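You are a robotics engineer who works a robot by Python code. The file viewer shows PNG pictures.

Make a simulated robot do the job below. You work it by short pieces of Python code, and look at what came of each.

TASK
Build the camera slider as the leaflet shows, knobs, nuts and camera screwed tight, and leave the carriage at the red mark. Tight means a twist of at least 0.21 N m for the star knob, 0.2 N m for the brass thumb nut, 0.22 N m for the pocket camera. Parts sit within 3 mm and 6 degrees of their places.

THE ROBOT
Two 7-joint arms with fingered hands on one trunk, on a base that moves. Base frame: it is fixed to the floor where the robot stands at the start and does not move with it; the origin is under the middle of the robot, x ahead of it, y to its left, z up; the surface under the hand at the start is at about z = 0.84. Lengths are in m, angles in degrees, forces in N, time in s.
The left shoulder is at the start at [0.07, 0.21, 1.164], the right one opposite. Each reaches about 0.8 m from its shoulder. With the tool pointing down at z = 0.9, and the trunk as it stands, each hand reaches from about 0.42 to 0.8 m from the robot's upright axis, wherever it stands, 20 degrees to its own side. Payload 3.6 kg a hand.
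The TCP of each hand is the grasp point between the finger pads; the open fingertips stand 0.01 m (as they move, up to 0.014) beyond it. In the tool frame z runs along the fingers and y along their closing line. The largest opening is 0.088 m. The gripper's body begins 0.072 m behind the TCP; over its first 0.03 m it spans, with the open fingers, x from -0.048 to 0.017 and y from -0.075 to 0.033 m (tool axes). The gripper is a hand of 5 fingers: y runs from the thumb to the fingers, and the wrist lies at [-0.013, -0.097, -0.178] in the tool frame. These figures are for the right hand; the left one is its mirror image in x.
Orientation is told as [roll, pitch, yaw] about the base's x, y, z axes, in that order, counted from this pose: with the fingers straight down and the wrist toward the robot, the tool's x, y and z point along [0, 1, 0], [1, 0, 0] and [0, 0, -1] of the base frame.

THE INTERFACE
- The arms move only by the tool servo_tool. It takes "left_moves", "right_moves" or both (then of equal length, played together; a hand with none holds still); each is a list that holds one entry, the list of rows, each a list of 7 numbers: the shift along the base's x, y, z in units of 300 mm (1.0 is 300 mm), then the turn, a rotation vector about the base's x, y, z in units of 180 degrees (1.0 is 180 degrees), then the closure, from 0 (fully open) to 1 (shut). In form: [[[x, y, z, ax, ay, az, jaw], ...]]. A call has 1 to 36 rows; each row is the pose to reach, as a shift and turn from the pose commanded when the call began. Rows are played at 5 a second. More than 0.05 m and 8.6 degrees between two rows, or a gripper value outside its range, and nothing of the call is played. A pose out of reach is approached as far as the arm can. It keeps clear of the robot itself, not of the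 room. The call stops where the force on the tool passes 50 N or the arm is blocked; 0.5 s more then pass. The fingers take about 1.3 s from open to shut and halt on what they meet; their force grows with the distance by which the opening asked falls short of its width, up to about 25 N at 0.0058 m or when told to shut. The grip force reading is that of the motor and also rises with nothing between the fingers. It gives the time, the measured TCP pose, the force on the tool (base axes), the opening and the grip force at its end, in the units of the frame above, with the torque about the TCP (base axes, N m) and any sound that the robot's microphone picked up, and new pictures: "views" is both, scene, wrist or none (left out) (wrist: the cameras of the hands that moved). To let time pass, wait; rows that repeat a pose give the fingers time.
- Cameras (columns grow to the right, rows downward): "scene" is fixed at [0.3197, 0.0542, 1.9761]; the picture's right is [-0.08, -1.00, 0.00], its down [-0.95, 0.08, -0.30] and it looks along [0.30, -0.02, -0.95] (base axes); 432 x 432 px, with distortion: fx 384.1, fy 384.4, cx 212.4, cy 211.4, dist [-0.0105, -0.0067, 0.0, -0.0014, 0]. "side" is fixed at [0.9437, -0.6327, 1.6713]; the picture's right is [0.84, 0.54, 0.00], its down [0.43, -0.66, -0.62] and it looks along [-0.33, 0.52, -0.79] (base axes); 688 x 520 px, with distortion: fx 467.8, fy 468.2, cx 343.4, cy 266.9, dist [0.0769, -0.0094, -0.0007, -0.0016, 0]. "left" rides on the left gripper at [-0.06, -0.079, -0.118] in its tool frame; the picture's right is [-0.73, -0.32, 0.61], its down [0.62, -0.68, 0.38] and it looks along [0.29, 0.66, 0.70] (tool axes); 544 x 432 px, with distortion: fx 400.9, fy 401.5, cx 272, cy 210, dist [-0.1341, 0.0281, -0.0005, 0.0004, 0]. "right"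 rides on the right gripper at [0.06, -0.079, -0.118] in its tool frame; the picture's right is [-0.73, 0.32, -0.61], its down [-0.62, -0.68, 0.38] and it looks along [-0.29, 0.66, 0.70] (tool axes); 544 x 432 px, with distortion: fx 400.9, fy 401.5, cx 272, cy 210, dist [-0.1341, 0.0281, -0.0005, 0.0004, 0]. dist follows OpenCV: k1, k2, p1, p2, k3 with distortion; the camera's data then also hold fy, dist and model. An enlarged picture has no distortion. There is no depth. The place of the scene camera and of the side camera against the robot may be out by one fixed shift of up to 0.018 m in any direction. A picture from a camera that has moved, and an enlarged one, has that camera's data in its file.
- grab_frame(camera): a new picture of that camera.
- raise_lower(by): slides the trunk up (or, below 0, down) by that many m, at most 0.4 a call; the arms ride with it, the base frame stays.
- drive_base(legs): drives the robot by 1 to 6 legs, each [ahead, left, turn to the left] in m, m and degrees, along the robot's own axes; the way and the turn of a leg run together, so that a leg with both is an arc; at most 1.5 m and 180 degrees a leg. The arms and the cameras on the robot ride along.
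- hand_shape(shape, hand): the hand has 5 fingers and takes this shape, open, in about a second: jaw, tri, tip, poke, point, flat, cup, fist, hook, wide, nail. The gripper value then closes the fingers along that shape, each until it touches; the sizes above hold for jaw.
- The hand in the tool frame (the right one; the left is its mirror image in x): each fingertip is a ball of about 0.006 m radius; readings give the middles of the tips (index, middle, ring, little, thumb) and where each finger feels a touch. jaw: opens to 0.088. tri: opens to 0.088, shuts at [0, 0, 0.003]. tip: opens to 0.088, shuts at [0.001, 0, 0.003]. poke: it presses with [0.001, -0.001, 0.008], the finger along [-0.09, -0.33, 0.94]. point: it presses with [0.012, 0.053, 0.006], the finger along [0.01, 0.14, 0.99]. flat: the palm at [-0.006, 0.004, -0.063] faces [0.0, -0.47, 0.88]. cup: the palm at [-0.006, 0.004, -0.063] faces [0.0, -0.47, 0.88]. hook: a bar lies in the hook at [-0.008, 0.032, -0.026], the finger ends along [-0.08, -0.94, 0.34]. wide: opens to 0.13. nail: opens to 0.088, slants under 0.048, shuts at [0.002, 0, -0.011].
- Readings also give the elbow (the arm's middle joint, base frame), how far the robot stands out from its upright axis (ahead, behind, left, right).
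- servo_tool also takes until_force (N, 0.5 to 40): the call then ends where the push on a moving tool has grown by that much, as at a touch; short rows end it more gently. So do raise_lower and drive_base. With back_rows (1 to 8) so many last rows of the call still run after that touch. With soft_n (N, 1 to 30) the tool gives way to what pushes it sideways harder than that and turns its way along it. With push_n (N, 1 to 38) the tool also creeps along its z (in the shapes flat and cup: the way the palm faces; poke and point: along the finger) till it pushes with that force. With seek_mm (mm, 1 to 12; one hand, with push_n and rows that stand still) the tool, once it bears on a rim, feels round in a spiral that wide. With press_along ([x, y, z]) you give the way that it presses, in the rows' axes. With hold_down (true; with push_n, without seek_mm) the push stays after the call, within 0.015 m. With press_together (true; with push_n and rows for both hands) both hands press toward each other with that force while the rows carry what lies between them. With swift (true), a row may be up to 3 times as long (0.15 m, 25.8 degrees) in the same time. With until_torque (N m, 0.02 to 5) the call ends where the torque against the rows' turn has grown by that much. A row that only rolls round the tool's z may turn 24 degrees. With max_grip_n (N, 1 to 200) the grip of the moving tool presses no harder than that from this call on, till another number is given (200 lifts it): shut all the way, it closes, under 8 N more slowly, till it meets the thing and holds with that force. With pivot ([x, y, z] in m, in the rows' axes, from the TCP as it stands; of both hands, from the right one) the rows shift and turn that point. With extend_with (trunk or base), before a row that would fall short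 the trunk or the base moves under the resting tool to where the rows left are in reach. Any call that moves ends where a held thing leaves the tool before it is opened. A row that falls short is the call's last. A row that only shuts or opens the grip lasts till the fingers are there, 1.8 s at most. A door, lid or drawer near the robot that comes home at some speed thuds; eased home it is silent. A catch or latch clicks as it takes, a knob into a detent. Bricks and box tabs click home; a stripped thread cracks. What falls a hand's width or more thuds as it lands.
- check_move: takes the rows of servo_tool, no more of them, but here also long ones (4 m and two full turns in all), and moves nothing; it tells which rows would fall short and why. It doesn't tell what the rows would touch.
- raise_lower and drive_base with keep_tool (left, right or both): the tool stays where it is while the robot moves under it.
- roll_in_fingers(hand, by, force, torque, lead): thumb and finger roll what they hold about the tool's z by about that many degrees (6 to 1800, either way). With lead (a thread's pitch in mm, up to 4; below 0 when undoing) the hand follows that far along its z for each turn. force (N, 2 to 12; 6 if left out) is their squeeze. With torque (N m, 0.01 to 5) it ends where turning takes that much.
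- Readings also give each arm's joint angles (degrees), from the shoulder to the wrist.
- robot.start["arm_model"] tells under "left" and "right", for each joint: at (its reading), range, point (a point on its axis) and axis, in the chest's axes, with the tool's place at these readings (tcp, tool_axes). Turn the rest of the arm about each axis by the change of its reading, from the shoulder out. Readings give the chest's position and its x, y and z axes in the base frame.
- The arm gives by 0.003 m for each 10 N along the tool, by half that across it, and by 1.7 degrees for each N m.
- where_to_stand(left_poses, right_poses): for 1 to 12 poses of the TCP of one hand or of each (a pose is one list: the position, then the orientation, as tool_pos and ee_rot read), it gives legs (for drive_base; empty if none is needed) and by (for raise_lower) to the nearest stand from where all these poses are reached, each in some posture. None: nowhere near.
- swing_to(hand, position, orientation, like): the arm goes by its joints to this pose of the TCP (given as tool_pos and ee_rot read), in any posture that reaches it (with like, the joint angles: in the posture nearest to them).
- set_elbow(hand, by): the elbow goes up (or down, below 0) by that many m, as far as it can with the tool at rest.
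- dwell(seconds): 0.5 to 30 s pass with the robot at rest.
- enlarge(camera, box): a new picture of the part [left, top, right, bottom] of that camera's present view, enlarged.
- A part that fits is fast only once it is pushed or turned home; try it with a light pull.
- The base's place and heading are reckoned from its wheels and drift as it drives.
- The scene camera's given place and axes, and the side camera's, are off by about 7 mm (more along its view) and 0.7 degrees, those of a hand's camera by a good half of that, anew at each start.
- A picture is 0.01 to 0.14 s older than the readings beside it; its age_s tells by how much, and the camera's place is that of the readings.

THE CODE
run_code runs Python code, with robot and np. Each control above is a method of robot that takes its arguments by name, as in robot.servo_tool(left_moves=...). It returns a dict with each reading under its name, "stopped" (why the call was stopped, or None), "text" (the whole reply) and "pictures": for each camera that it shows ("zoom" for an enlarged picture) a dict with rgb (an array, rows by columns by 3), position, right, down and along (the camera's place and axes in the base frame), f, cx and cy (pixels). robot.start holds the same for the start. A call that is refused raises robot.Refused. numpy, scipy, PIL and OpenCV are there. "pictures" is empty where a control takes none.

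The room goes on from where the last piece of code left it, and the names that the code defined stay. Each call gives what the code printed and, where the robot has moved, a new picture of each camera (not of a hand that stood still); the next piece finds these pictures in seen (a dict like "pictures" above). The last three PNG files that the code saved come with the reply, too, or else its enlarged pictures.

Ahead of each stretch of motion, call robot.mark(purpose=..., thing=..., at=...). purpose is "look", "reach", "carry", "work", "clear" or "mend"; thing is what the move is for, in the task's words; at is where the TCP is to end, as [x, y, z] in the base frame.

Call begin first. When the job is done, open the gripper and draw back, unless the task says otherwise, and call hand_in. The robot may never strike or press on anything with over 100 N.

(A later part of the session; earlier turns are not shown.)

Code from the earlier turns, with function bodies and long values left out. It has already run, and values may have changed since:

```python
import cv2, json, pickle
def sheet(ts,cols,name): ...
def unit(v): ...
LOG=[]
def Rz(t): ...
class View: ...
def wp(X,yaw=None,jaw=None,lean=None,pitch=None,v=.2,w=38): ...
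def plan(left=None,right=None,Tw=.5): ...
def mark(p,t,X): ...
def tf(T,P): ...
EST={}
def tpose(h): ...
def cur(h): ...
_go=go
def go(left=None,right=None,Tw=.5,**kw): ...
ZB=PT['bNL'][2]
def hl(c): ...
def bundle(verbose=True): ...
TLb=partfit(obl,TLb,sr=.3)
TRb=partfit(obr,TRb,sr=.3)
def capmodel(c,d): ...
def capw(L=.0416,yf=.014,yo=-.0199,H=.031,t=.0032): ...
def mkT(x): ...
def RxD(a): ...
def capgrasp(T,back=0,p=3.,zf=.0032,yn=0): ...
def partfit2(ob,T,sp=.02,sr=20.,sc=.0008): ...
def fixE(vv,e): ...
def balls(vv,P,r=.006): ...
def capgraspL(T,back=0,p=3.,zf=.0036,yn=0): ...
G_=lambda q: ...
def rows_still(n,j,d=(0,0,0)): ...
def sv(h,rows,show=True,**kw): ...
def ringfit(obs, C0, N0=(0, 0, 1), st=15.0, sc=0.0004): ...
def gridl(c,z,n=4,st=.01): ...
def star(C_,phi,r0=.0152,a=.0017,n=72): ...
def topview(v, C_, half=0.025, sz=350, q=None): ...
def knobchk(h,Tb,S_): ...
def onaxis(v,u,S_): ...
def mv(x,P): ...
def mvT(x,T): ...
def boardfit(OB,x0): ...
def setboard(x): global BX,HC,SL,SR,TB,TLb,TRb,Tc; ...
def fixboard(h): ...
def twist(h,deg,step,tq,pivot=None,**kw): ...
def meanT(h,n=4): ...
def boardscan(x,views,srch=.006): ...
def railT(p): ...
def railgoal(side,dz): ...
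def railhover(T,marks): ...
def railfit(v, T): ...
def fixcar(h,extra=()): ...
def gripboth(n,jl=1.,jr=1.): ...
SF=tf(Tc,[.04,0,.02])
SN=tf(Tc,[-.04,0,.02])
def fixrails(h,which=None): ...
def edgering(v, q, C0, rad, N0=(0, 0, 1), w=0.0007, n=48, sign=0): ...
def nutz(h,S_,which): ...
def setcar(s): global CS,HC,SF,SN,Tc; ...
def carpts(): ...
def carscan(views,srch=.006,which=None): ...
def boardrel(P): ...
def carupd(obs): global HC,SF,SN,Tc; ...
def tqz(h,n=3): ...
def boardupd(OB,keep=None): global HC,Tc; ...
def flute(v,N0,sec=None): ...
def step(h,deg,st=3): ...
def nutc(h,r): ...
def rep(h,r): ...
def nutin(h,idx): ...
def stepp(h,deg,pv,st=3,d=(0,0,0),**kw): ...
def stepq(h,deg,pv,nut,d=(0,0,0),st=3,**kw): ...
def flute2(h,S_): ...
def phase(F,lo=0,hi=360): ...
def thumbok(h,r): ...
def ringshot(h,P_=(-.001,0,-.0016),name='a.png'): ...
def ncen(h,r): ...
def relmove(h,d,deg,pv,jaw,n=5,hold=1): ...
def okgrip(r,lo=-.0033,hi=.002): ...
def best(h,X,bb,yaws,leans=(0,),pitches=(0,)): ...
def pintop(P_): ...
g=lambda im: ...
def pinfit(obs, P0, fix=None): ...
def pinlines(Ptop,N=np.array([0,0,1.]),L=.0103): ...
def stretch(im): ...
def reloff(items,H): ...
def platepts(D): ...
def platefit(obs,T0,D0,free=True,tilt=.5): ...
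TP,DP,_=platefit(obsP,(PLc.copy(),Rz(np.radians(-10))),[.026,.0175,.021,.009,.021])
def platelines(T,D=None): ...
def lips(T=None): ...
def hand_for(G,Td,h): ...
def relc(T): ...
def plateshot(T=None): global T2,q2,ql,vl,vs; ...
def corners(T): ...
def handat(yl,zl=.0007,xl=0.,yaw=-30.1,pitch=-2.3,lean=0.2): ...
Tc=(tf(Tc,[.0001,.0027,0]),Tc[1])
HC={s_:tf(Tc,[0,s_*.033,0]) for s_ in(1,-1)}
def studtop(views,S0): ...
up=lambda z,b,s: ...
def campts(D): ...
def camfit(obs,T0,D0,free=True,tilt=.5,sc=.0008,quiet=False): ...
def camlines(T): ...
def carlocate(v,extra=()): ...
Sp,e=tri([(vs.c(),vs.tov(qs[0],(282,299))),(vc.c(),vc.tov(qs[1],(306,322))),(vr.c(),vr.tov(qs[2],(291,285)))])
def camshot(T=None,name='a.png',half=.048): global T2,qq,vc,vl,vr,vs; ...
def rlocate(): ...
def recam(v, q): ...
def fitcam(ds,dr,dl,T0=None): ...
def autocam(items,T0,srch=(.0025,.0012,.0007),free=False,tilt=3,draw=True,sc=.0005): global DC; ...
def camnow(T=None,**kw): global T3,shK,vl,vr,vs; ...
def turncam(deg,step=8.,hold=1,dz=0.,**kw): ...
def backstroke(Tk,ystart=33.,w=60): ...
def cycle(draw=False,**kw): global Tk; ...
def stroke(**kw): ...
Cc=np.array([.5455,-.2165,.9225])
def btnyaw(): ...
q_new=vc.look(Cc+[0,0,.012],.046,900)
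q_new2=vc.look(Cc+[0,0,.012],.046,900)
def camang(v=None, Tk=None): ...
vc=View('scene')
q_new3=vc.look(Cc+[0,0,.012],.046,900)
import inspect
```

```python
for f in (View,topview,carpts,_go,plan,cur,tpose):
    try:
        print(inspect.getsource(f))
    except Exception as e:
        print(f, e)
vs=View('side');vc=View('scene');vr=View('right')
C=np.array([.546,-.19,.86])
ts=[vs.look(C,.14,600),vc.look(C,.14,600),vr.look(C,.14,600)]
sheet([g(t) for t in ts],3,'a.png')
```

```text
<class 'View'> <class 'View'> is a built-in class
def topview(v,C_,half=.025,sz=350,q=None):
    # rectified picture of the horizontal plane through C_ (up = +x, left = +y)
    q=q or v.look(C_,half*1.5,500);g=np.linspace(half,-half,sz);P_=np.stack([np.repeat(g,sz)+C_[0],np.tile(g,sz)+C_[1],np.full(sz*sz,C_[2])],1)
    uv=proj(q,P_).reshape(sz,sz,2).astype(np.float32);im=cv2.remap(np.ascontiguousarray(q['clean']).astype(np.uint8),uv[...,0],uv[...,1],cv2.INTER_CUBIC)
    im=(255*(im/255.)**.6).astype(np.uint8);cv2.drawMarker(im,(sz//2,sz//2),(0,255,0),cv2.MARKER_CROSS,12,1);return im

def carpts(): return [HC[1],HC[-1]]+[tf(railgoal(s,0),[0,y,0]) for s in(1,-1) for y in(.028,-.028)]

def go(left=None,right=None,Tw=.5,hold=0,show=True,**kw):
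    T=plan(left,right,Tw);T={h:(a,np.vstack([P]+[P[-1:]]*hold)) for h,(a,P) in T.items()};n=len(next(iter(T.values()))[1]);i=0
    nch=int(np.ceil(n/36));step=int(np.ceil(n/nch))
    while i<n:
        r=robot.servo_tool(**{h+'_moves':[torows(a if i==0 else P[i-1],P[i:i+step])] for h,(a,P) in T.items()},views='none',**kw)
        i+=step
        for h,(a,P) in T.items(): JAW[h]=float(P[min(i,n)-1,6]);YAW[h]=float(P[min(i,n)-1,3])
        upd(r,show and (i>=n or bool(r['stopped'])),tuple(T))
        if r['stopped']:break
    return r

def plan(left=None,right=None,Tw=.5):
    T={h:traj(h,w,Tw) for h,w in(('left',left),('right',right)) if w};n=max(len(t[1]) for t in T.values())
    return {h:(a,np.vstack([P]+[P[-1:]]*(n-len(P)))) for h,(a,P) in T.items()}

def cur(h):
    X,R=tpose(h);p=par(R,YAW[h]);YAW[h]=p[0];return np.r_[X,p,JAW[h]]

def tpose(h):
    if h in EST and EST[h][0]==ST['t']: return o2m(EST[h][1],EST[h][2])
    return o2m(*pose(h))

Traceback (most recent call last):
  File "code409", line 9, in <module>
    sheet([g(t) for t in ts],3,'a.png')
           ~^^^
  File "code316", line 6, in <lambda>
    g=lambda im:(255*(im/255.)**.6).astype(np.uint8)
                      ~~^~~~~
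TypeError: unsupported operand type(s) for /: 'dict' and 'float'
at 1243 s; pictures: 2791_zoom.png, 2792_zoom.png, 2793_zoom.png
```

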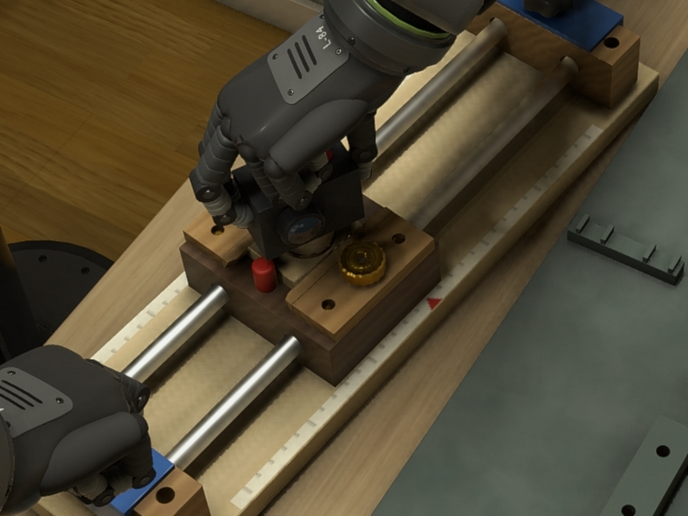

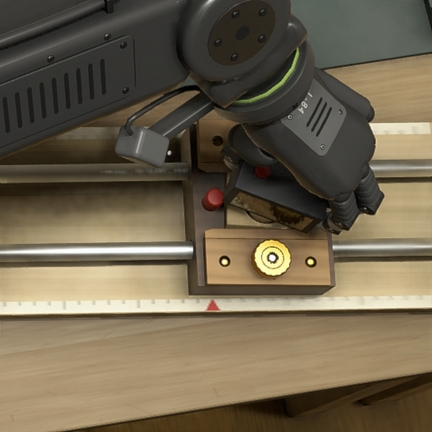

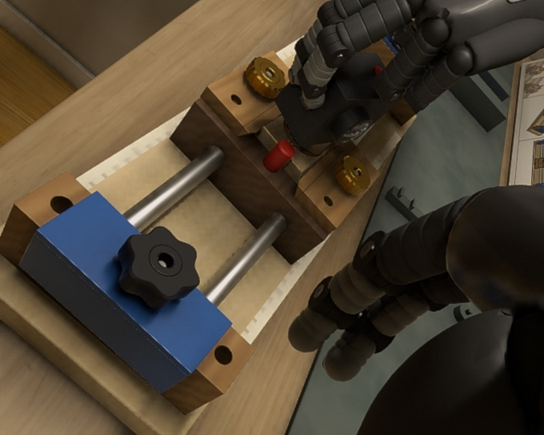

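```python
X,R=tpose('left');print(X,cur('left'))
mark('work','pocket camera',X)
r=stepq('left',3,[0,0,0],[0,0,0]);tqz('left',3)
```

```text
[ 0.5462 -0.2145  0.953 ] [   0.5462   -0.2145    0.953  -125.4      -0.5      -0.3       1.    ]
yaw -128.5 Tz 0.28 F [-1.6, -0.7, 0.4] g 24.4 tips [[-8.2, 32.8, 2.6], [6.2, 30.4, 2.9], [20.7, -3.7, -54.0], [0.7, -33.3, 2.0]] touch [[-0.0081, 0.0301, 0.0027], [0.0072, 0.0276, 0.0033], None, None, [0.0005, -0.0298, 0.002]] None
   F tool [-0.8  1.5 -0.4] Tz about nut 0.28 other F [0.6, 0.2, -0.5]
Tz [0.25, 0.26, 0.26] 0.257 F [-1.94, 0.13, 1.5]
at 1245 s; pictures: scene, left, side
```

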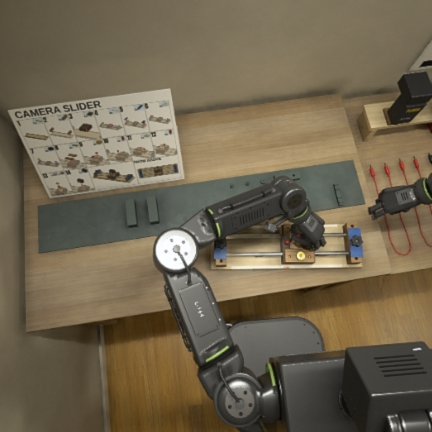

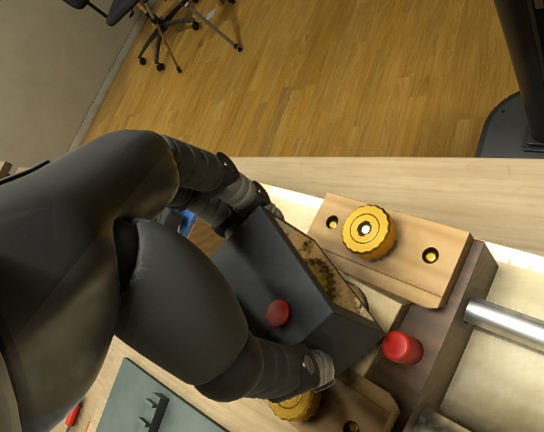

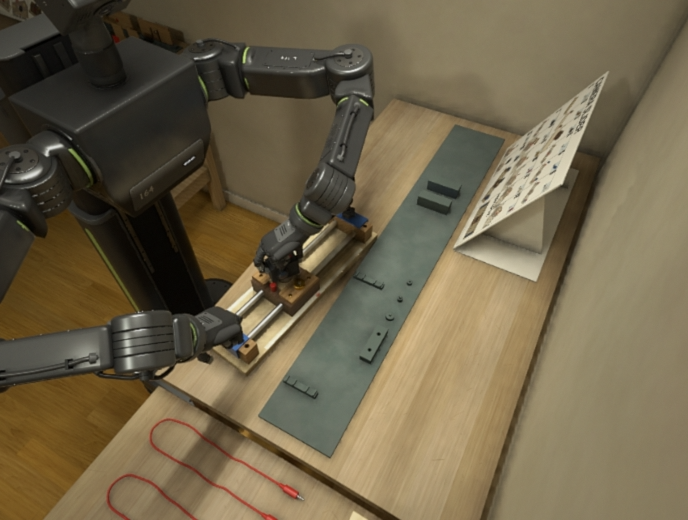

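```python
vs=View('side');vc=View('scene');vr=View('right');vl=View('left')
print(boardscan(BX,(vs,vc),.003))
print(carscan([vl,vr,vs],.003,(2,3,4,5)))
```

```text
[(<View object at 0x7f2280bf1ad0>, 'Ln', array([ -63.5804, -349.2969]), np.float32(0.8540886)), (<View object at 0x7f2280bf1ad0>, 'Lf', array([ 129.2847, -244.7221]), np.float32(2.9648952)), (<View object at 0x7f2280bf1ad0>, 'Rn', array([-797.3165,  323.5348]), np.float32(1.4708065)), (<View object at 0x7f2280bf1ad0>, 'Rf', array([-576.3513,  470.7069]), np.float32(3.0512855)), (<View object at 0x7f2280bf1ad0>, 'cl', array([-241.272 ,  -39.9002]), np.float32(1.188222)), (<View object at 0x7f2280bf1ad0>, 'cr', array([-363.5283,   82.03  ]), np.float32(1.1481153)), (<View object at 0x7f2280b7fbd0>, 'Ln', array([ 52.1708, 296.5328]), np.float32(2.648238)), (<View object at 0x7f2280b7fbd0>, 'Lf', array([ 48.9715, 101.3614]), np.float32(0.8715687)), (<View object at 0x7f2280b7fbd0>, 'Rn', array([866.1355, 282.6667]), np.float32(2.7664702)), (<View object at 0x7f2280b7fbd0>, 'Rf', array([840.8597,  87.842 ]), np.float32(2.9128826)), (<View object at 0x7f2280b7fbd0>, 'cl', array([389.3349, 185.5403]), np.float32(0.4643372)), (<View object at 0x7f2280b7fbd0>, 'cr', array([524.5946, 190.8892]), np.float32(1.0803841))]
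[('left', 3, array([ 1.1, -2.6]), np.float32(0.8)), ('left', 4, array([-1.1,  1.5]), np.float32(3.1)), ('left', 5, array([0.7, 1.3]), np.float32(3.4)), ('right', 2, array([ 1.9, -3.3]), np.float32(1.1)), ('right', 3, array([-1.1, -0.3]), np.float32(2.6)), ('right', 4, array([-1.7,  1.2]), np.float32(3.0)), ('right', 5, array([0.1, 1.8]), np.float32(1.3)), ('side', 2, array([ 0.5, -1.6]), np.float32(2.0)), ('side', 3, array([-1.5, -1.3]), np.float32(2.9)), ('side', 4, array([-1.9,  0.3]), np.float32(3.1)), ('side', 5, array([2.5, 1.4]), np.float32(1.1))]
at 1245 s; pictures: c.png
```

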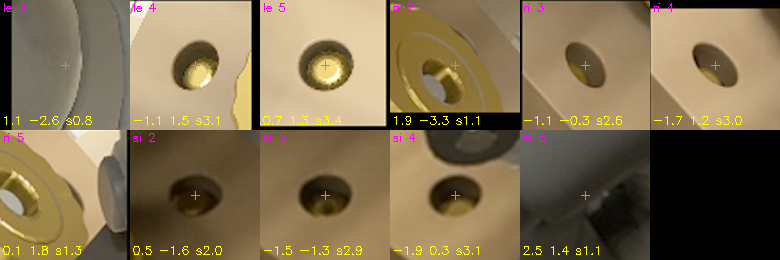

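```python
_=boardscan(BX,(vs,vc),.004)
```

```text
at 1245 s; pictures: c.png
```

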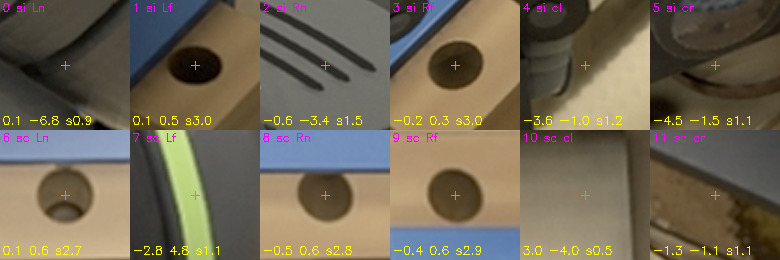

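```python
for l in LOG[-60:]:
    if 'left_ft_torque' in l: print(l['t'],l['left_ee_rot'],l['left_ft_torque'],l['left_ft_force'],l['left_grip_width'],l.get('stopped'),l.get('sound'))
T=camnow()
```

```text
1110.5 [0.1, -0.1, -49.1] [0.02, 0.01, 0.01] [0.1, -0.3, -0.4] 0.0258 None None
1111.9 [0.1, -0.2, -49.1] [0.0, 0.0, -0.02] [1.2, 1.2, -0.5] 0.0258 None None
1113.7 [0.1, -0.2, -49.1] [0.01, 0.04, 0.0] [0.1, 0.1, -0.8] 0.0258 None None
1115.3 [0.1, -0.1, -49.1] [-0.02, -0.04, -0.01] [-0.4, 0.3, -0.1] 0.0258 None None
1117.0 [0.1, -0.2, -49.1] [0.01, -0.02, 0.01] [-0.2, -0.1, 0.2] 0.0387 None None
1119.9 [0.2, 0.1, -12.2] [0.01, 0.01, 0.03] [0.0, 0.5, 0.5] 0.0756 None None
1121.5 [0.1, 0.1, -12.3] [0.0, -0.04, 0.02] [0.8, -0.4, 0.2] 0.0756 None None
1124.9 [0.2, 0.0, -12.3] [0.0, 0.02, 0.02] [0.3, -0.3, 0.0] 0.0721 None None
1126.0 [0.0, 0.0, -12.2] [-0.02, 0.02, 0.01] [0.6, 0.7, 0.1] 0.0721 None None
1127.6 [0.0, 0.0, -12.2] [-0.02, 0.01, 0.01] [-0.6, 0.0, 0.4] 0.0721 None None
1129.2 [0.0, 0.0, -12.2] [0.02, -0.03, -0.02] [0.5, -0.4, 0.3] 0.0528 None None
1131.7 [0.0, 0.0, -12.2] [0.0, -0.02, -0.01] [0.5, 0.2, -1.6] 0.0529 None None
1133.6 [0.0, -0.1, -12.3] [0.0, 0.0, -0.01] [-0.3, -0.5, -1.1] 0.0529 None None
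1137.6 [0.0, 0.0, -5.1] [0.01, -0.01, -0.04] [0.8, -0.1, -1.0] 0.0529 None None
1140.9 [0.0, 0.0, -5.1] [-0.03, 0.0, -0.01] [0.3, 0.4, -0.8] 0.0499 None None
1144.5 [0.1, 0.0, -5.1] [0.02, 0.02, 0.0] [0.1, 0.0, -1.2] 0.0524 None None
1148.1 [0.8, -0.4, 33.1] [0.01, 0.0, 0.0] [0.0, -0.7, -0.5] 0.0527 None None
1150.3 [1.5, -0.6, 33.5] [0.0, -0.01, -0.02] [-0.3, -0.4, 0.1] 0.0527 stopped in row 8 (left hand): the force on the tool changed by as much as was asked; the commanded pose now lies on the row's line, as far along as the tool got None
1150.8 [1.5, -0.6, 33.5] [0.0, 0.01, 0.0] [0.1, -0.7, -0.3] 0.0527 None None
1152.0 [1.5, -0.6, 33.5] [-0.08, 0.02, -0.01] [0.8, -1.5, -0.8] 0.0527 None None
1153.2 [1.5, -0.7, 33.5] [-0.01, 0.03, 0.01] [0.3, -1.7, 1.8] 0.0527 None None
1156.2 [1.3, -0.4, -56.3] [0.02, 0.06, 0.01] [-1.1, -0.3, 1.8] 0.0516 None None
1159.4 [1.4, -0.5, -146.6] [-0.01, 0.04, 0.03] [0.3, 1.1, 1.9] 0.0514 None None
1160.9 [1.3, -0.4, -146.6] [-0.05, 0.01, 0.0] [-0.5, 0.1, -0.3] 0.0652 None None
1165.5 [0.1, -0.1, 32.9] [0.0, 0.0, -0.01] [0.4, 0.0, 0.3] 0.0739 None None
1171.0 [-0.2, -0.3, -147.2] [-0.03, 0.04, 0.03] [-0.8, 0.3, 0.3] 0.0526 None None
1176.0 [0.1, 0.0, 34.5] [0.02, -0.03, -0.02] [0.2, -0.2, -0.3] 0.0691 None None
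1181.5 [0.2, -0.2, -145.5] [0.01, -0.03, 0.03] [-1.2, 0.8, 0.8] 0.0543 None None
1186.3 [0.0, 0.3, 35.4] [-0.02, -0.02, -0.03] [0.4, -0.2, 0.0] 0.0697 None None
1191.6 [-0.2, -0.3, -144.5] [0.02, -0.04, 0.02] [-0.8, 1.4, 0.5] 0.0524 None None
1196.4 [0.1, 0.6, 38.4] [-0.06, -0.03, -0.01] [-0.2, 0.5, 0.3] 0.0708 None None
1202.1 [0.0, 0.2, -141.3] [0.01, 0.05, 0.03] [-1.1, -0.2, 1.7] 0.0528 None None
1206.9 [0.1, 0.4, 39.3] [0.01, 0.03, 0.0] [-1.2, -0.8, -0.4] 0.0723 None None
1212.3 [0.1, -0.1, -147.9] [-0.02, -0.01, 0.02] [-0.2, 0.5, 0.9] 0.0525 None None
1217.6 [0.1, 0.3, 34.5] [0.02, -0.01, 0.02] [0.4, -0.8, -1.2] 0.0681 None None
1222.6 [0.1, 0.2, -147.9] [-0.02, 0.0, 0.04] [0.8, 0.0, 0.4] 0.0512 None None
1228.1 [-0.3, 0.1, 33.7] [-0.01, -0.03, 0.01] [0.5, -0.1, 0.5] 0.0716 None None
1232.8 [-0.2, -0.2, -114.1] [-0.05, 0.01, 0.12] [-0.8, -1.0, -0.4] 0.0531 stopped in row 19 (left hand): the torque grew by the amount asked; the commanded pose is now the measured one None
1233.3 [-0.2, -0.2, -114.1] [-0.01, 0.02, 0.06] [-1.8, 0.2, 0.5] 0.0531 None None
1233.8 [-0.3, -0.2, -114.1] [0.02, 0.01, 0.09] [-1.2, 0.5, 0.3] 0.0531 None None
1234.3 [-0.3, -0.2, -114.1] [-0.06, 0.04, 0.09] [-0.8, -0.2, -0.2] 0.0531 None None
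1235.0 [-0.2, -0.1, -114.0] [0.01, 0.01, 0.19] [-0.2, -0.3, -0.8] 0.0485 None None
1235.5 [-0.2, -0.2, -114.0] [0.03, -0.02, 0.15] [-1.9, -0.1, -0.6] 0.047 None None
1236.0 [-0.2, -0.2, -114.0] [0.03, -0.01, 0.18] [-1.4, -0.1, 0.3] 0.047 None None
1236.7 [-0.2, -0.5, -116.6] [0.02, -0.06, 0.17] [-0.3, -1.2, -0.3] 0.047 None None
1237.2 [-0.3, -0.3, -116.7] [0.07, -0.04, 0.23] [-0.6, -0.5, -0.1] 0.047 None None
1237.7 [-0.3, -0.3, -116.7] [0.03, -0.04, 0.24] [-1.8, 0.0, -0.1] 0.047 None None
1238.4 [-0.4, -0.4, -119.4] [0.0, -0.02, 0.15] [-1.2, -1.4, 1.0] 0.0468 None None
1238.9 [-0.4, -0.4, -119.5] [-0.07, -0.01, 0.23] [-1.2, -0.9, 1.0] 0.0463 None None
1239.4 [-0.4, -0.4, -119.5] [-0.01, 0.02, 0.18] [-1.3, -1.5, 0.3] 0.0458 None None
1239.9 [-0.4, -0.4, -119.5] [0.0, 0.03, 0.22] [-2.3, 0.9, 1.5] 0.0452 None None
1240.6 [-0.5, -0.3, -125.4] [-0.02, 0.02, 0.25] [-1.0, 1.9, 1.3] 0.0452 None None
1241.1 [-0.5, -0.3, -125.4] [0.02, 0.01, 0.26] [-2.5, 2.3, 1.5] 0.045 None None
1241.6 [-0.5, -0.3, -125.4] [0.0, 0.01, 0.26] [-3.6, 1.5, 1.0] 0.045 None None
1242.1 [-0.5, -0.3, -125.4] [-0.02, 0.0, 0.25] [-2.3, 1.7, 1.8] 0.045 None None
1242.7 [-0.5, -0.3, -125.4] [-0.02, 0.03, 0.29] [-2.0, 0.8, 1.0] 0.045 None None
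1243.3 [-0.5, -0.5, -128.5] [0.0, -0.03, 0.28] [-1.6, -0.7, 0.4] 0.045 None None
1243.9 [-0.5, -0.5, -128.5] [0.0, -0.02, 0.25] [-1.8, -0.3, 1.7] 0.045 None None
1244.4 [-0.5, -0.5, -128.5] [-0.03, -0.01, 0.26] [-2.1, -0.6, 1.1] 0.045 None None
1244.9 [-0.5, -0.5, -128.5] [0.01, -0.02, 0.26] [-1.4, 0.0, 0.8] 0.045 None None
cam [ 0.5447 -0.2146  0.9227] yaw -120.6 n [ 0.009 -0.006] pts [33, 12, 5] of 52 med 0.05 btn [] | -stud [-0.62 -3.85 -4.8 ] gap 0.49
at 1245 s; pictures: a.png
```

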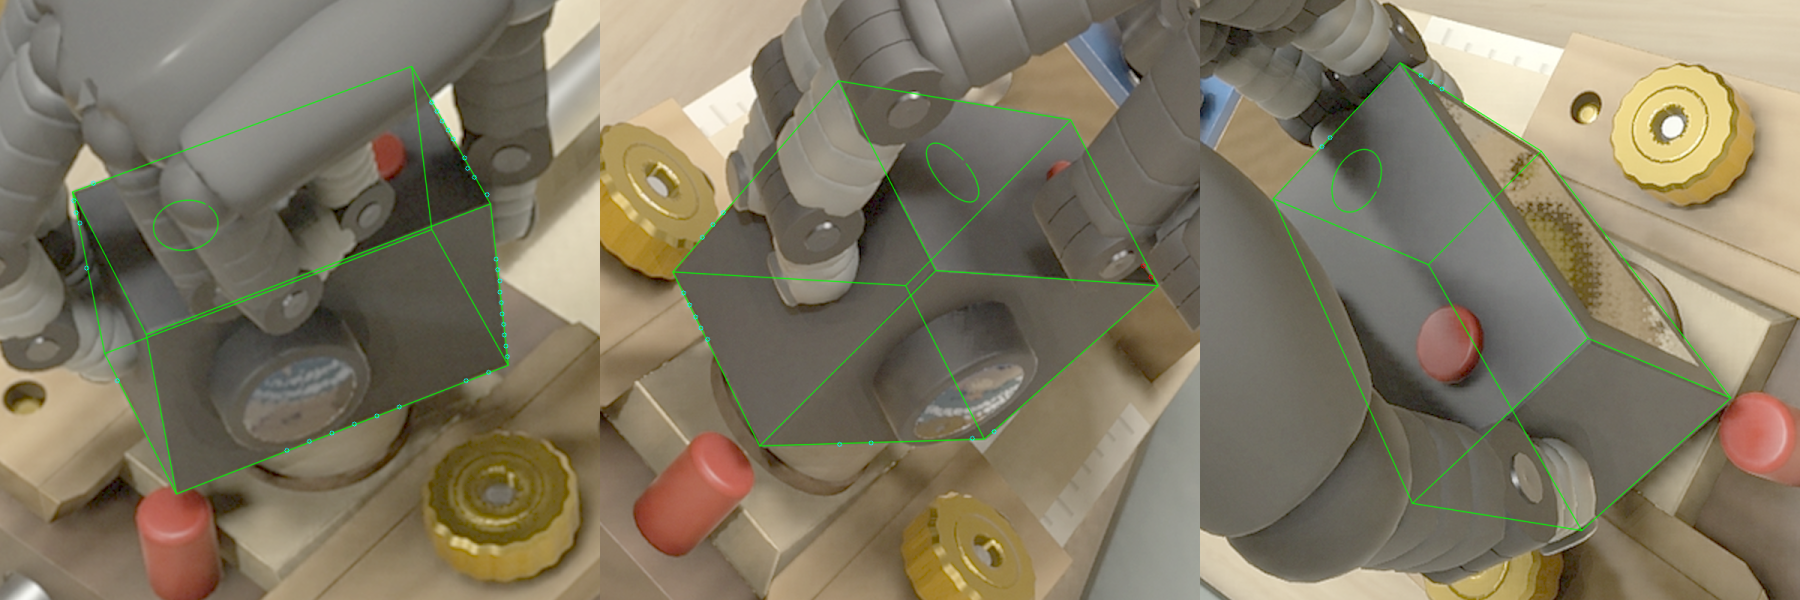

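```python
r=stepq('left',4,[0,0,0],[0,0,0],st=2);tqz('left',3)
T=camnow(T)
print(carscan([vl,vr,vs],.003,(2,3,4,5)))
```

```text
yaw -132.6 Tz 0.25 F [-1.5, 0.0, 1.0] g 23.7 tips [[-8.2, 32.8, 2.6], [6.2, 30.4, 2.9], [20.7, -3.7, -54.0], [0.0, -33.0, 2.3]] touch [[-0.0082, 0.0305, 0.003], [0.0069, 0.0281, 0.0037], None, None, [0.0001, -0.0303, 0.0015]] None
   F tool [-1.1  1.  -1. ] Tz about nut 0.25 other F [-0.6, 0.0, 0.5]
Tz [0.29, 0.31, 0.29] 0.297 F [-2.27, 0.28, 0.98]
cam [ 0.5449 -0.2153  0.9234] yaw -123.5 n [ 0.008 -0.001] pts [34, 20, 7] of 65 med 0.04 btn [] | -stud [-0.4  -4.53 -4.14] gap 1.15
[('left', 2, array([1.1, 0.7]), np.float32(2.2)), ('left', 3, array([-1. , -4.9]), np.float32(0.7)), ('left', 4, array([-0.6,  2.4]), np.float32(3.1)), ('left', 5, array([1.4, 2.3]), np.float32(3.4)), ('right', 2, array([-1.1, -7.5]), np.float32(1.1)), ('right', 3, array([-0.7, -0.8]), np.float32(2.6)), ('right', 4, array([-1.3,  0.8]), np.float32(3.0)), ('right', 5, array([0.6, 1.5]), np.float32(1.3)), ('side', 2, array([ 0.4, -1.5]), np.float32(2.2)), ('side', 3, array([-1.6, -1.3]), np.float32(2.9)), ('side', 4, array([-1.9,  0.2]), np.float32(3.1)), ('side', 5, array([1. , 0.4]), np.float32(1.2))]
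at 1247 s; pictures: scene, left, side, a.png, c.png
```

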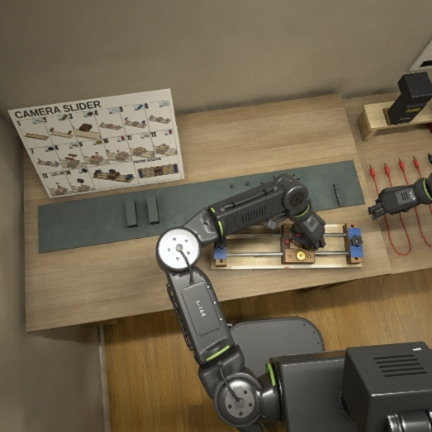

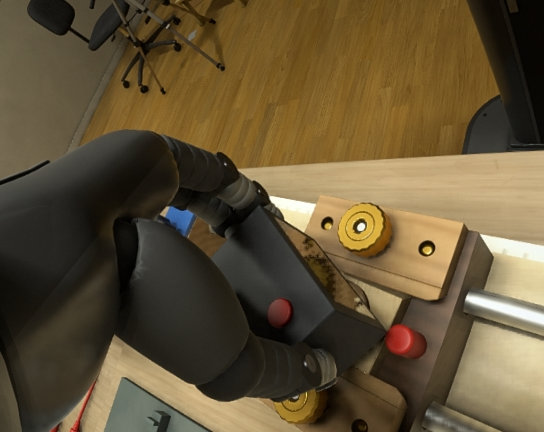

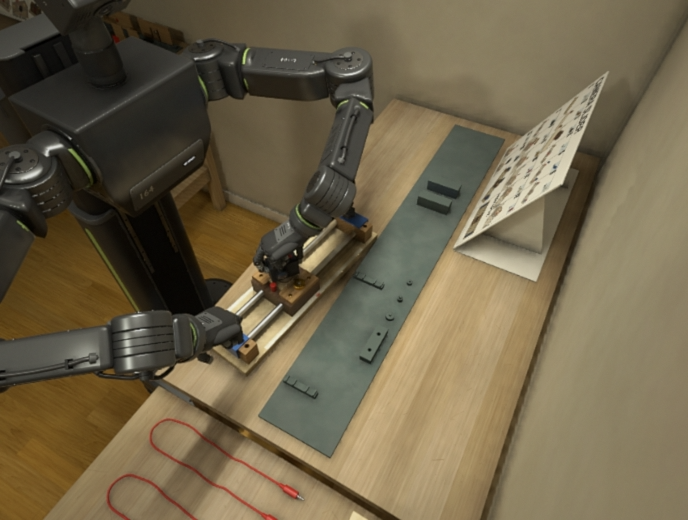

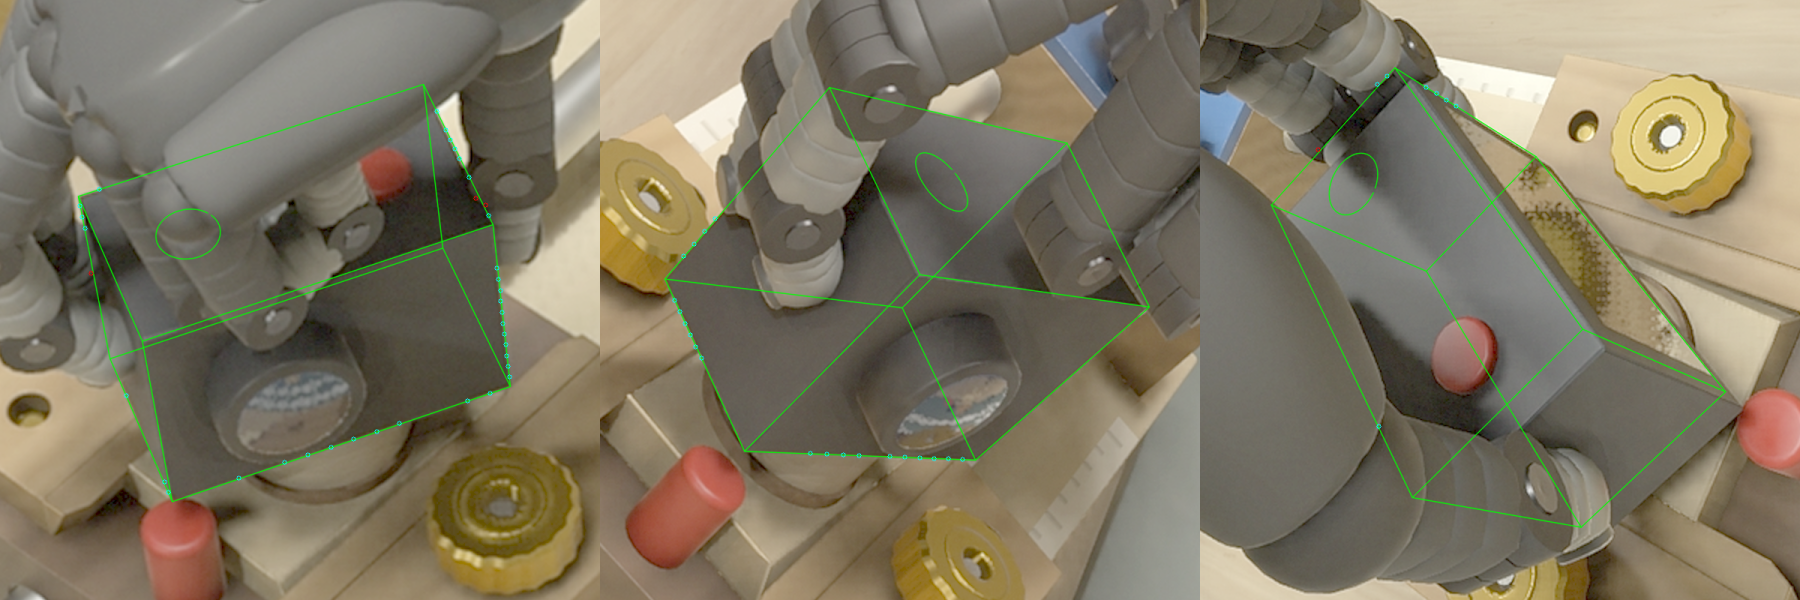

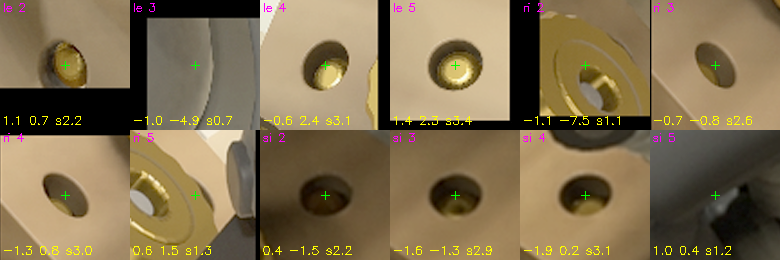

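```python
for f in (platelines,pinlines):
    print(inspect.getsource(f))
Tc0=Tc
carupd([(vs,2),(vs,3),(vs,4),(vr,3),(vr,4)])
ts=[]
for v in (vs,vr,vl,View('scene')):
    ts.append(topview(v,np.array([.545,-.213,.905]),.055,600))
sheet(ts,2,'a.png')
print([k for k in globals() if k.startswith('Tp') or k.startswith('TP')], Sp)
```

```text
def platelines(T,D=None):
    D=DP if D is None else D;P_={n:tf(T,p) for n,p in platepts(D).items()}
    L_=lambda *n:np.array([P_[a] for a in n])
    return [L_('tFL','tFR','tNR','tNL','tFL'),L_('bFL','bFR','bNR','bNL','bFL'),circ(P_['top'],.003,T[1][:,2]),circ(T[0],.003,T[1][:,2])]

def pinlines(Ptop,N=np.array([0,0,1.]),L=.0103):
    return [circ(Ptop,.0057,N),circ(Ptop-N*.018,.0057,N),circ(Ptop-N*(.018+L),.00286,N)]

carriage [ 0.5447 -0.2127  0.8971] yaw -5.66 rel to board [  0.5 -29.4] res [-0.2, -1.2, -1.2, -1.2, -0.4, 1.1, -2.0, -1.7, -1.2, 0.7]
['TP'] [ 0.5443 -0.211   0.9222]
at 1247 s; pictures: a.png
```

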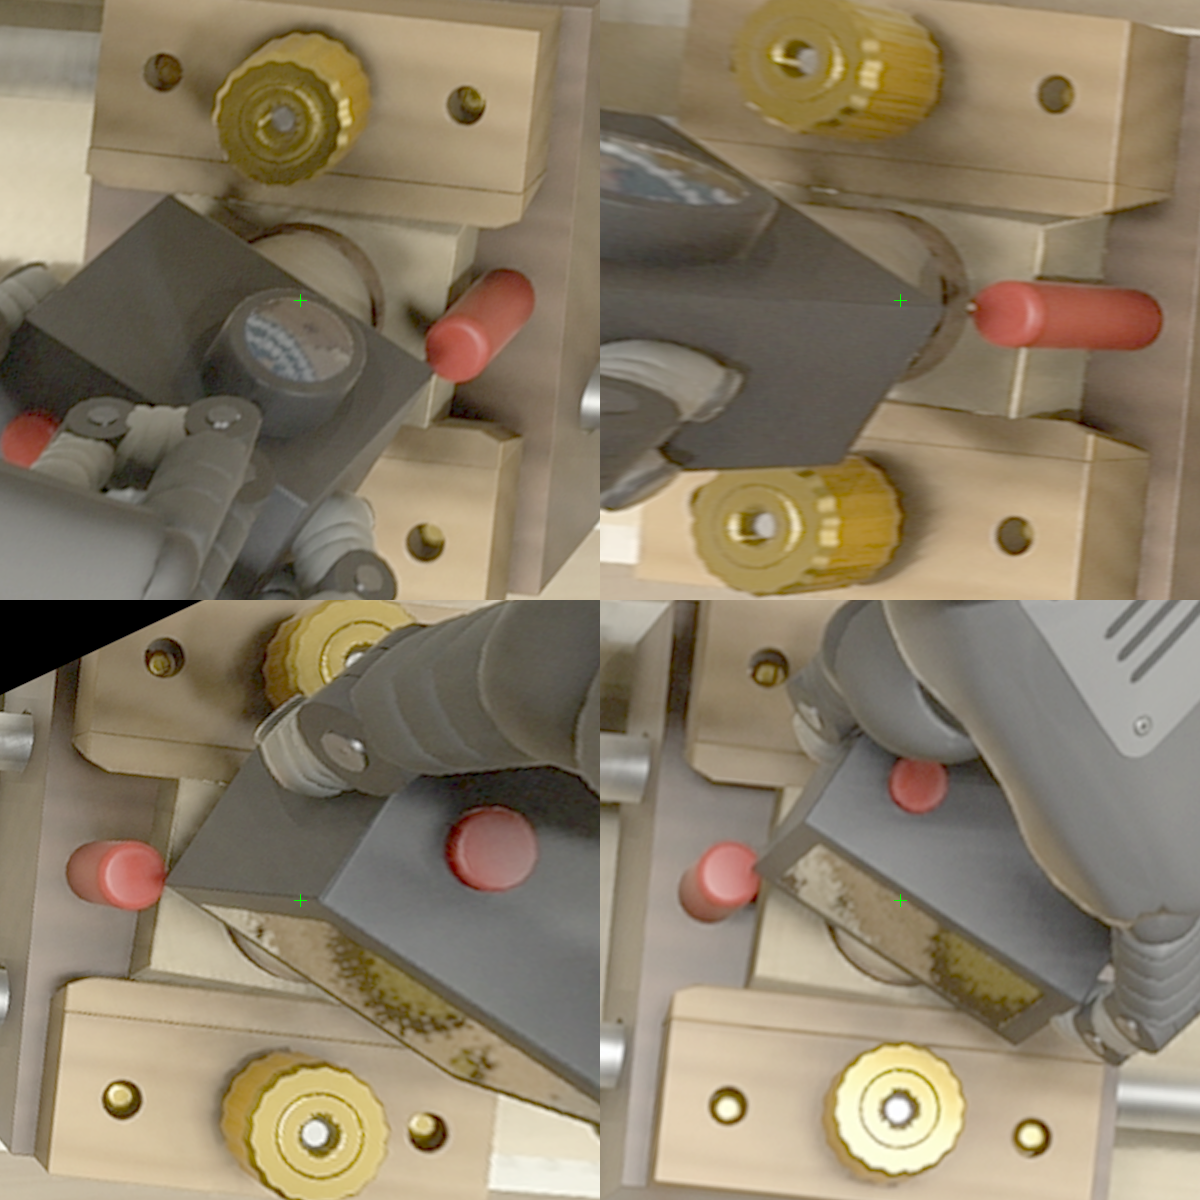

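```python
print('DP',DP, TLb[0],TRb[0])
vc=View('scene')
mid=(TLb[0]+TRb[0])/2;uu=unit((TLb[0]-TRb[0])*[1,1,0]);nn=np.array([uu[1],-uu[0],0]);print(mid,uu)
def redmark(v,side,z):
    C_=mid+nn*side*.069;C_[2]=z
    q=v.look(C_,.02,400);im=q['clean'].astype(float);m=((im[...,0]>1.8*im[...,1])&(im[...,0]>50)).astype(np.uint8)
    n,lab,st,ce=cv2.connectedComponentsWithStats(m)
    if n<2: return None,g(q['clean'])
    i=1+st[1:,4].argmax();uv=ce[i]
    d=np.array(q['along'])+np.array(q['right'])*(uv[0]-q['cx'])/q['f']+np.array(q['down'])*(uv[1]-q['cy'])/q['f'];o=np.array(q['position'])
    P_=o+d*(z-o[2])/d[2];t=np.ascontiguousarray(g(q['clean']));cv2.drawMarker(t,(int(uv[0]),int(uv[1])),(0,255,0),cv2.MARKER_CROSS,14,1)
    return P_,t
ts=[]
for v,s in((vs,1),(vc,-1),(vl,-1),(vr,1)):
    try:
        for z in (mid[2],):
            P_,t=redmark(v,s,z);print(v.cam,z,P_,None if P_ is None else boardrel(P_));ts.append(t)
    except Exception as e: print(v.cam,e)
sheet(ts,4,'a.png')
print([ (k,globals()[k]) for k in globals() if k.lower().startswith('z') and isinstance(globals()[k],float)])
```

```text
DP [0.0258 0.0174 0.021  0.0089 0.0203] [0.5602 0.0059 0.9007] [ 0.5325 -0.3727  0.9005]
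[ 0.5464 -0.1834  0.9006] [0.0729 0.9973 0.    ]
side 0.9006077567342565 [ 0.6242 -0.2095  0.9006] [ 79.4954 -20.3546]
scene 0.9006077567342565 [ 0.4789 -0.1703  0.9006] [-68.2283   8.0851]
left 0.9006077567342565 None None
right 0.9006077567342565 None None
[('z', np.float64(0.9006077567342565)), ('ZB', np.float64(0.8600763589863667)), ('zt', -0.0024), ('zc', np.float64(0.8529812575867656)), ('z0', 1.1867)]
at 1247 s; pictures: a.png
```

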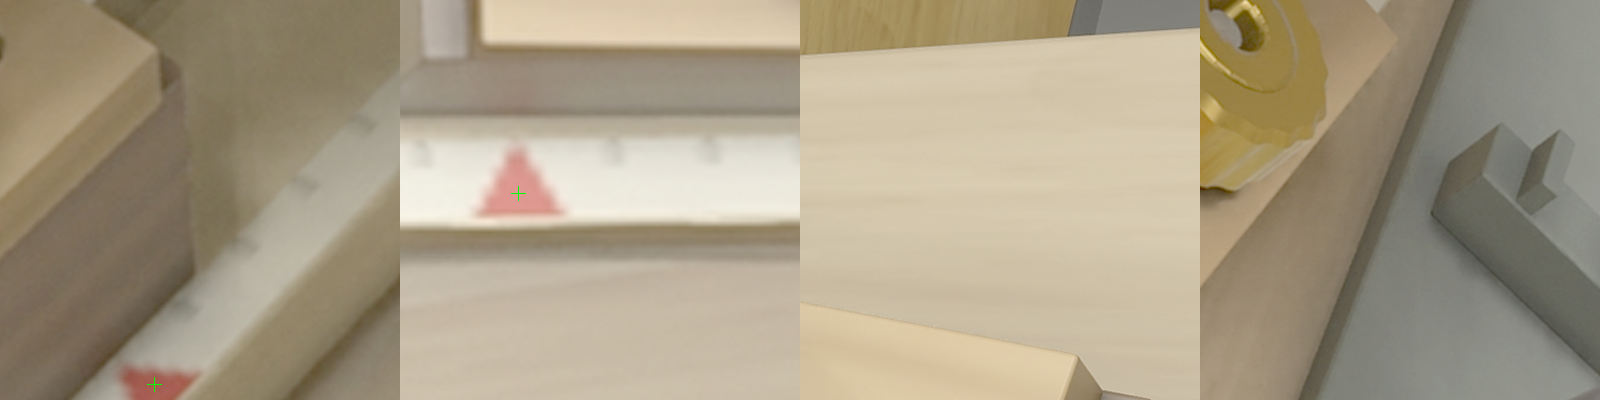

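```python
ts=[]
for v,s in((vs,1),(vc,-1),(vl,-1),(vr,1)):
    try:
        P_,t=redmark(v,s*.9,ZB);print(v.cam,P_,None if P_ is None else boardrel(P_));ts.append(t)
    except Exception as e: print(v.cam,e)
sheet(ts,4,'a.png')
```

```text
side [ 0.607  -0.1875  0.8601] [60.7712  0.3007]
scene [ 0.4845 -0.1788  0.8601] [-62.076    0.0096]
left [ 0.4978 -0.1941  0.8601] [-47.682  -14.2424]
right [ 0.6045 -0.1549  0.8601] [55.909 32.653]
at 1247 s; pictures: a.png
```

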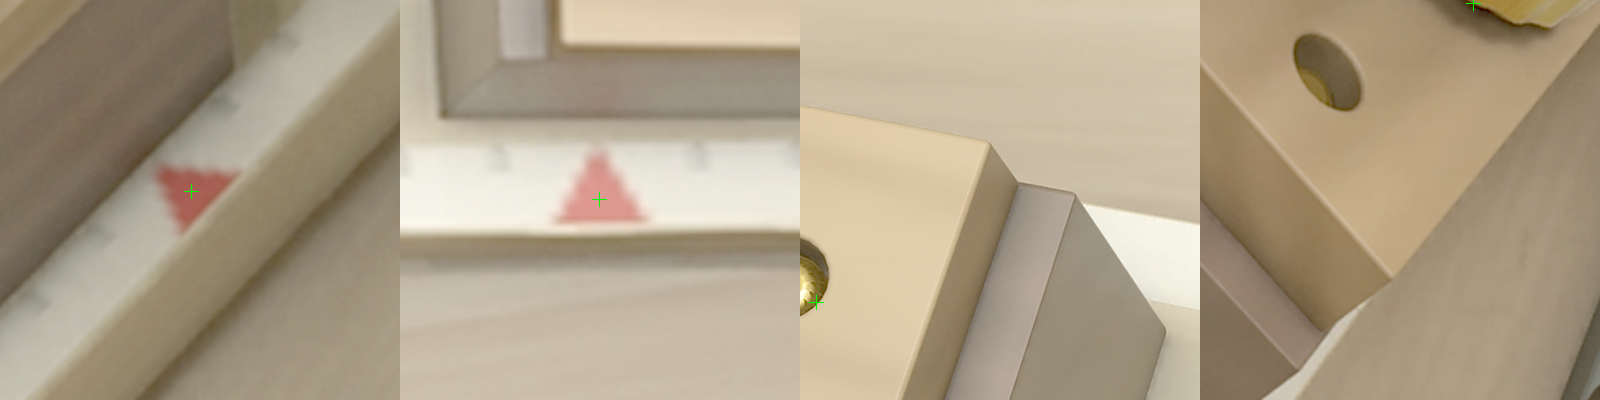

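```python
ts=[]
for box in ([88,155,142,200],[130,148,184,193],[40,160,98,205]):
    q=robot.enlarge(camera='scene',box=box)['pictures']['zoom']
    ts.append(cv2.resize(q['rgb'],(600,600)))
sheet(ts,3,'a.png')
```

```text
at 1247 s; pictures: a.png
```

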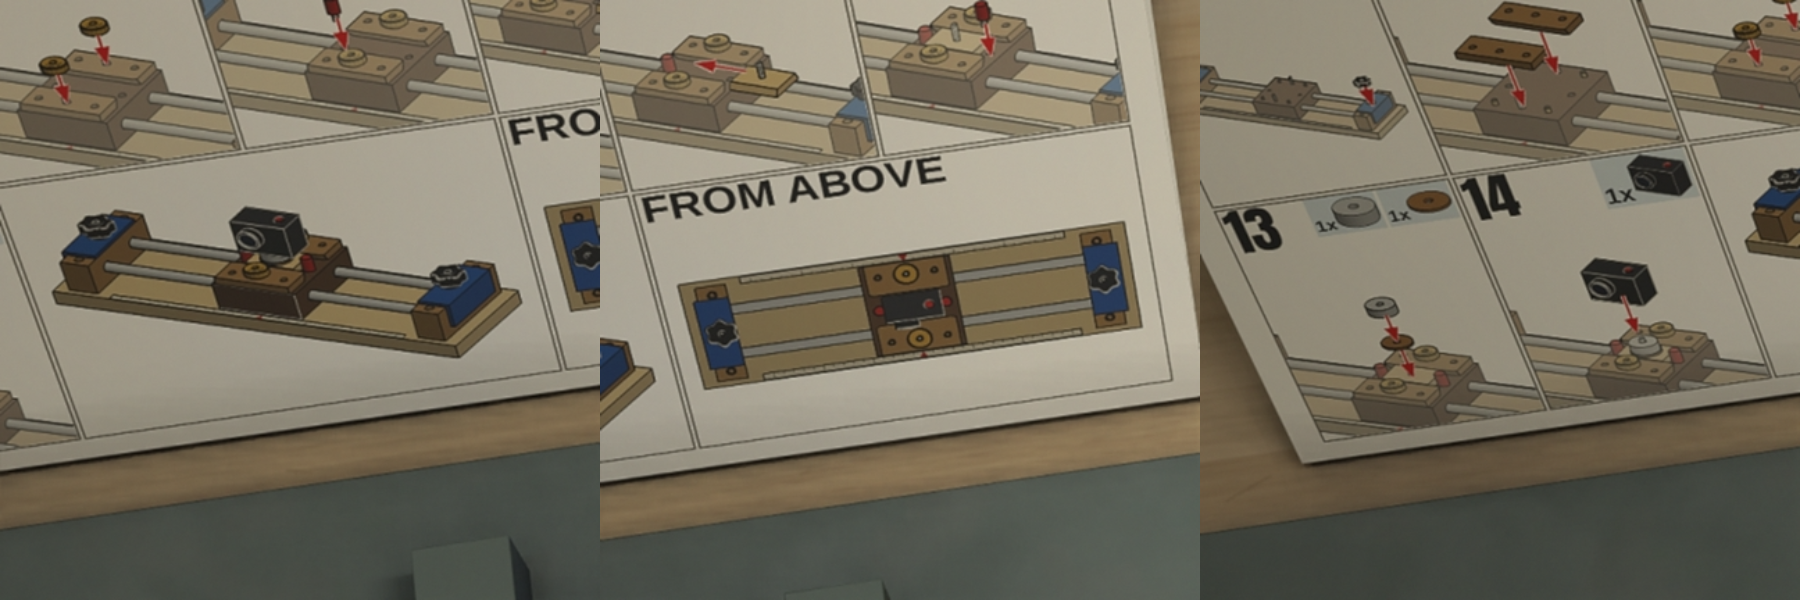

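```python
EST.pop('left',None)
c=cur('left');print(c)
X0=c[:3].copy();X1=X0+uu*.0325
mark('carry','carriage to the red mark',X1)
r=go(left=[wp(X0+uu*.001,c[3]+6.,1.,w=8),wp(X1,c[3]+6.,1.,v=.022)],until_force=8)
tqz('left',2)
vs=View('side');vc=View('scene');vr=View('right');vl=View('left')
Tc=(Tc[0]+uu*.029,Rz(np.radians(1.5))@Tc[1]) if False else Tc
```

```text
[   0.5456   -0.2148    0.9531 -132.7      -0.3      -0.4       1.    ]
t 1250.4 stopped: None
  left [0.5491, -0.1863, 0.9524] [-0.3, -0.4, -126.9] F [-0.9, -2.1, 1.1] T [-0.04, 0.01, -0.02] w 0.0451 g 24.2 q [97.2, 30.7, -100.1, 99.5, 130.0, -65.7, -68.5]
   | left_touch: [[-0.0076, 0.0299, 0.0034], [0.0072, 0.028, 0.0032], -, -, [0.0016, -0.0302, 0.002]]
   | left joints allow a turn about the tool's z of: [50.0, -50.0]
Tz [-0.02, -0.02] -0.02 F [0.41, -1.62, 1.2]
at 1252 s; pictures: scene, left, side
```

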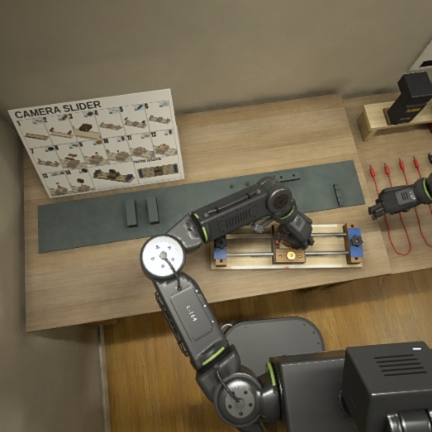

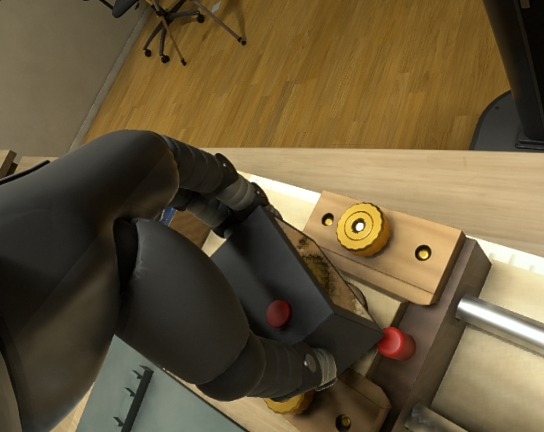

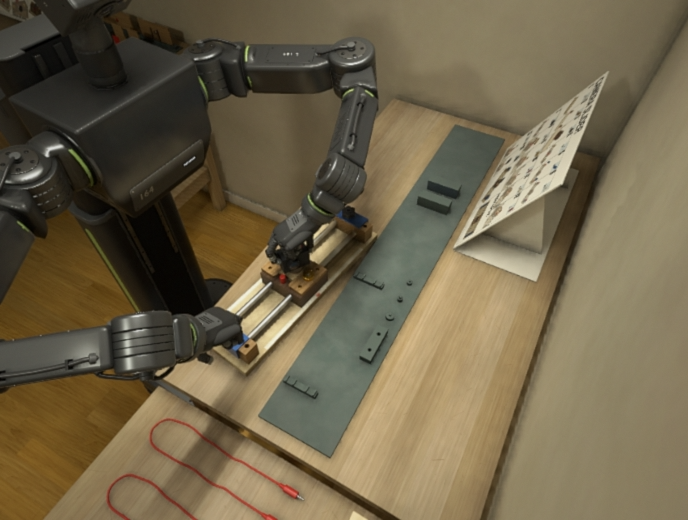

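```python
Rb=np.stack([nn,uu,np.array([0,0,1.])],1)
def setTc(P_,R_):
    global Tc,HC,SF,SN
    Tc=(np.array(P_),R_);HC={s_:tf(Tc,[0,s_*.033,0]) for s_ in(1,-1)};SF=tf(Tc,[.04,0,.02]);SN=tf(Tc,[-.04,0,.02])
setTc([mid[0],mid[1],.8971],Rb)
T=camnow((T[0]+uu*.0325,Rz(np.radians(6))@T[1]));print('camera rel',boardrel(T[0]))
vc=View('scene')
print(carscan([vl,vr,vs,vc],.003,(2,3,4,5)))
ts=[]
for v in (vs,vr,vl,vc):
    ts.append(topview(v,np.array([mid[0],mid[1],.905]),.055,600))
sheet(ts,2,'b.png')
```

```text
cam [ 0.5479 -0.184   0.9232] yaw -119.1 n [0.007 0.005] pts [35, 18, 5] of 62 med 0.08 btn [] | -stud [ 2.61 26.75 -4.36] gap 0.93
camera rel [ 1.617  -0.5376]
[('left', 2, array([ 4. , -0.7]), np.float32(2.2)), ('left', 3, array([3.2, 0.3]), np.float32(0.6)), ('left', 4, array([2.8, 0.3]), np.float32(3.1)), ('left', 5, array([ 3.7, -0. ]), np.float32(3.4)), ('right', 2, array([-1.1, -6.3]), np.float32(1.1)), ('right', 3, array([ 0.8, -1.3]), np.float32(2.6)), ('right', 4, array([-0.1, -1. ]), np.float32(3.1)), ('right', 5, array([-1.3, -5.8]), np.float32(1.6)), ('side', 2, array([ 2., -3.]), np.float32(2.1)), ('side', 3, array([ 1. , -2.8]), np.float32(3.0)), ('side', 4, array([ 0.6, -2.5]), np.float32(3.2)), ('side', 5, array([-3. ,  2.2]), np.float32(0.8)), ('scene', 2, array([ 1.7, -2.7]), np.float32(1.3)), ('scene', 3, array([-2.8, -2.7]), np.float32(0.8)), ('scene', 4, array([ 0.3, -2.2]), np.float32(3.5)), ('scene', 5, array([ 1. , -2.3]), np.float32(3.7))]
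at 1252 s; pictures: a.png, c.png, b.png
```

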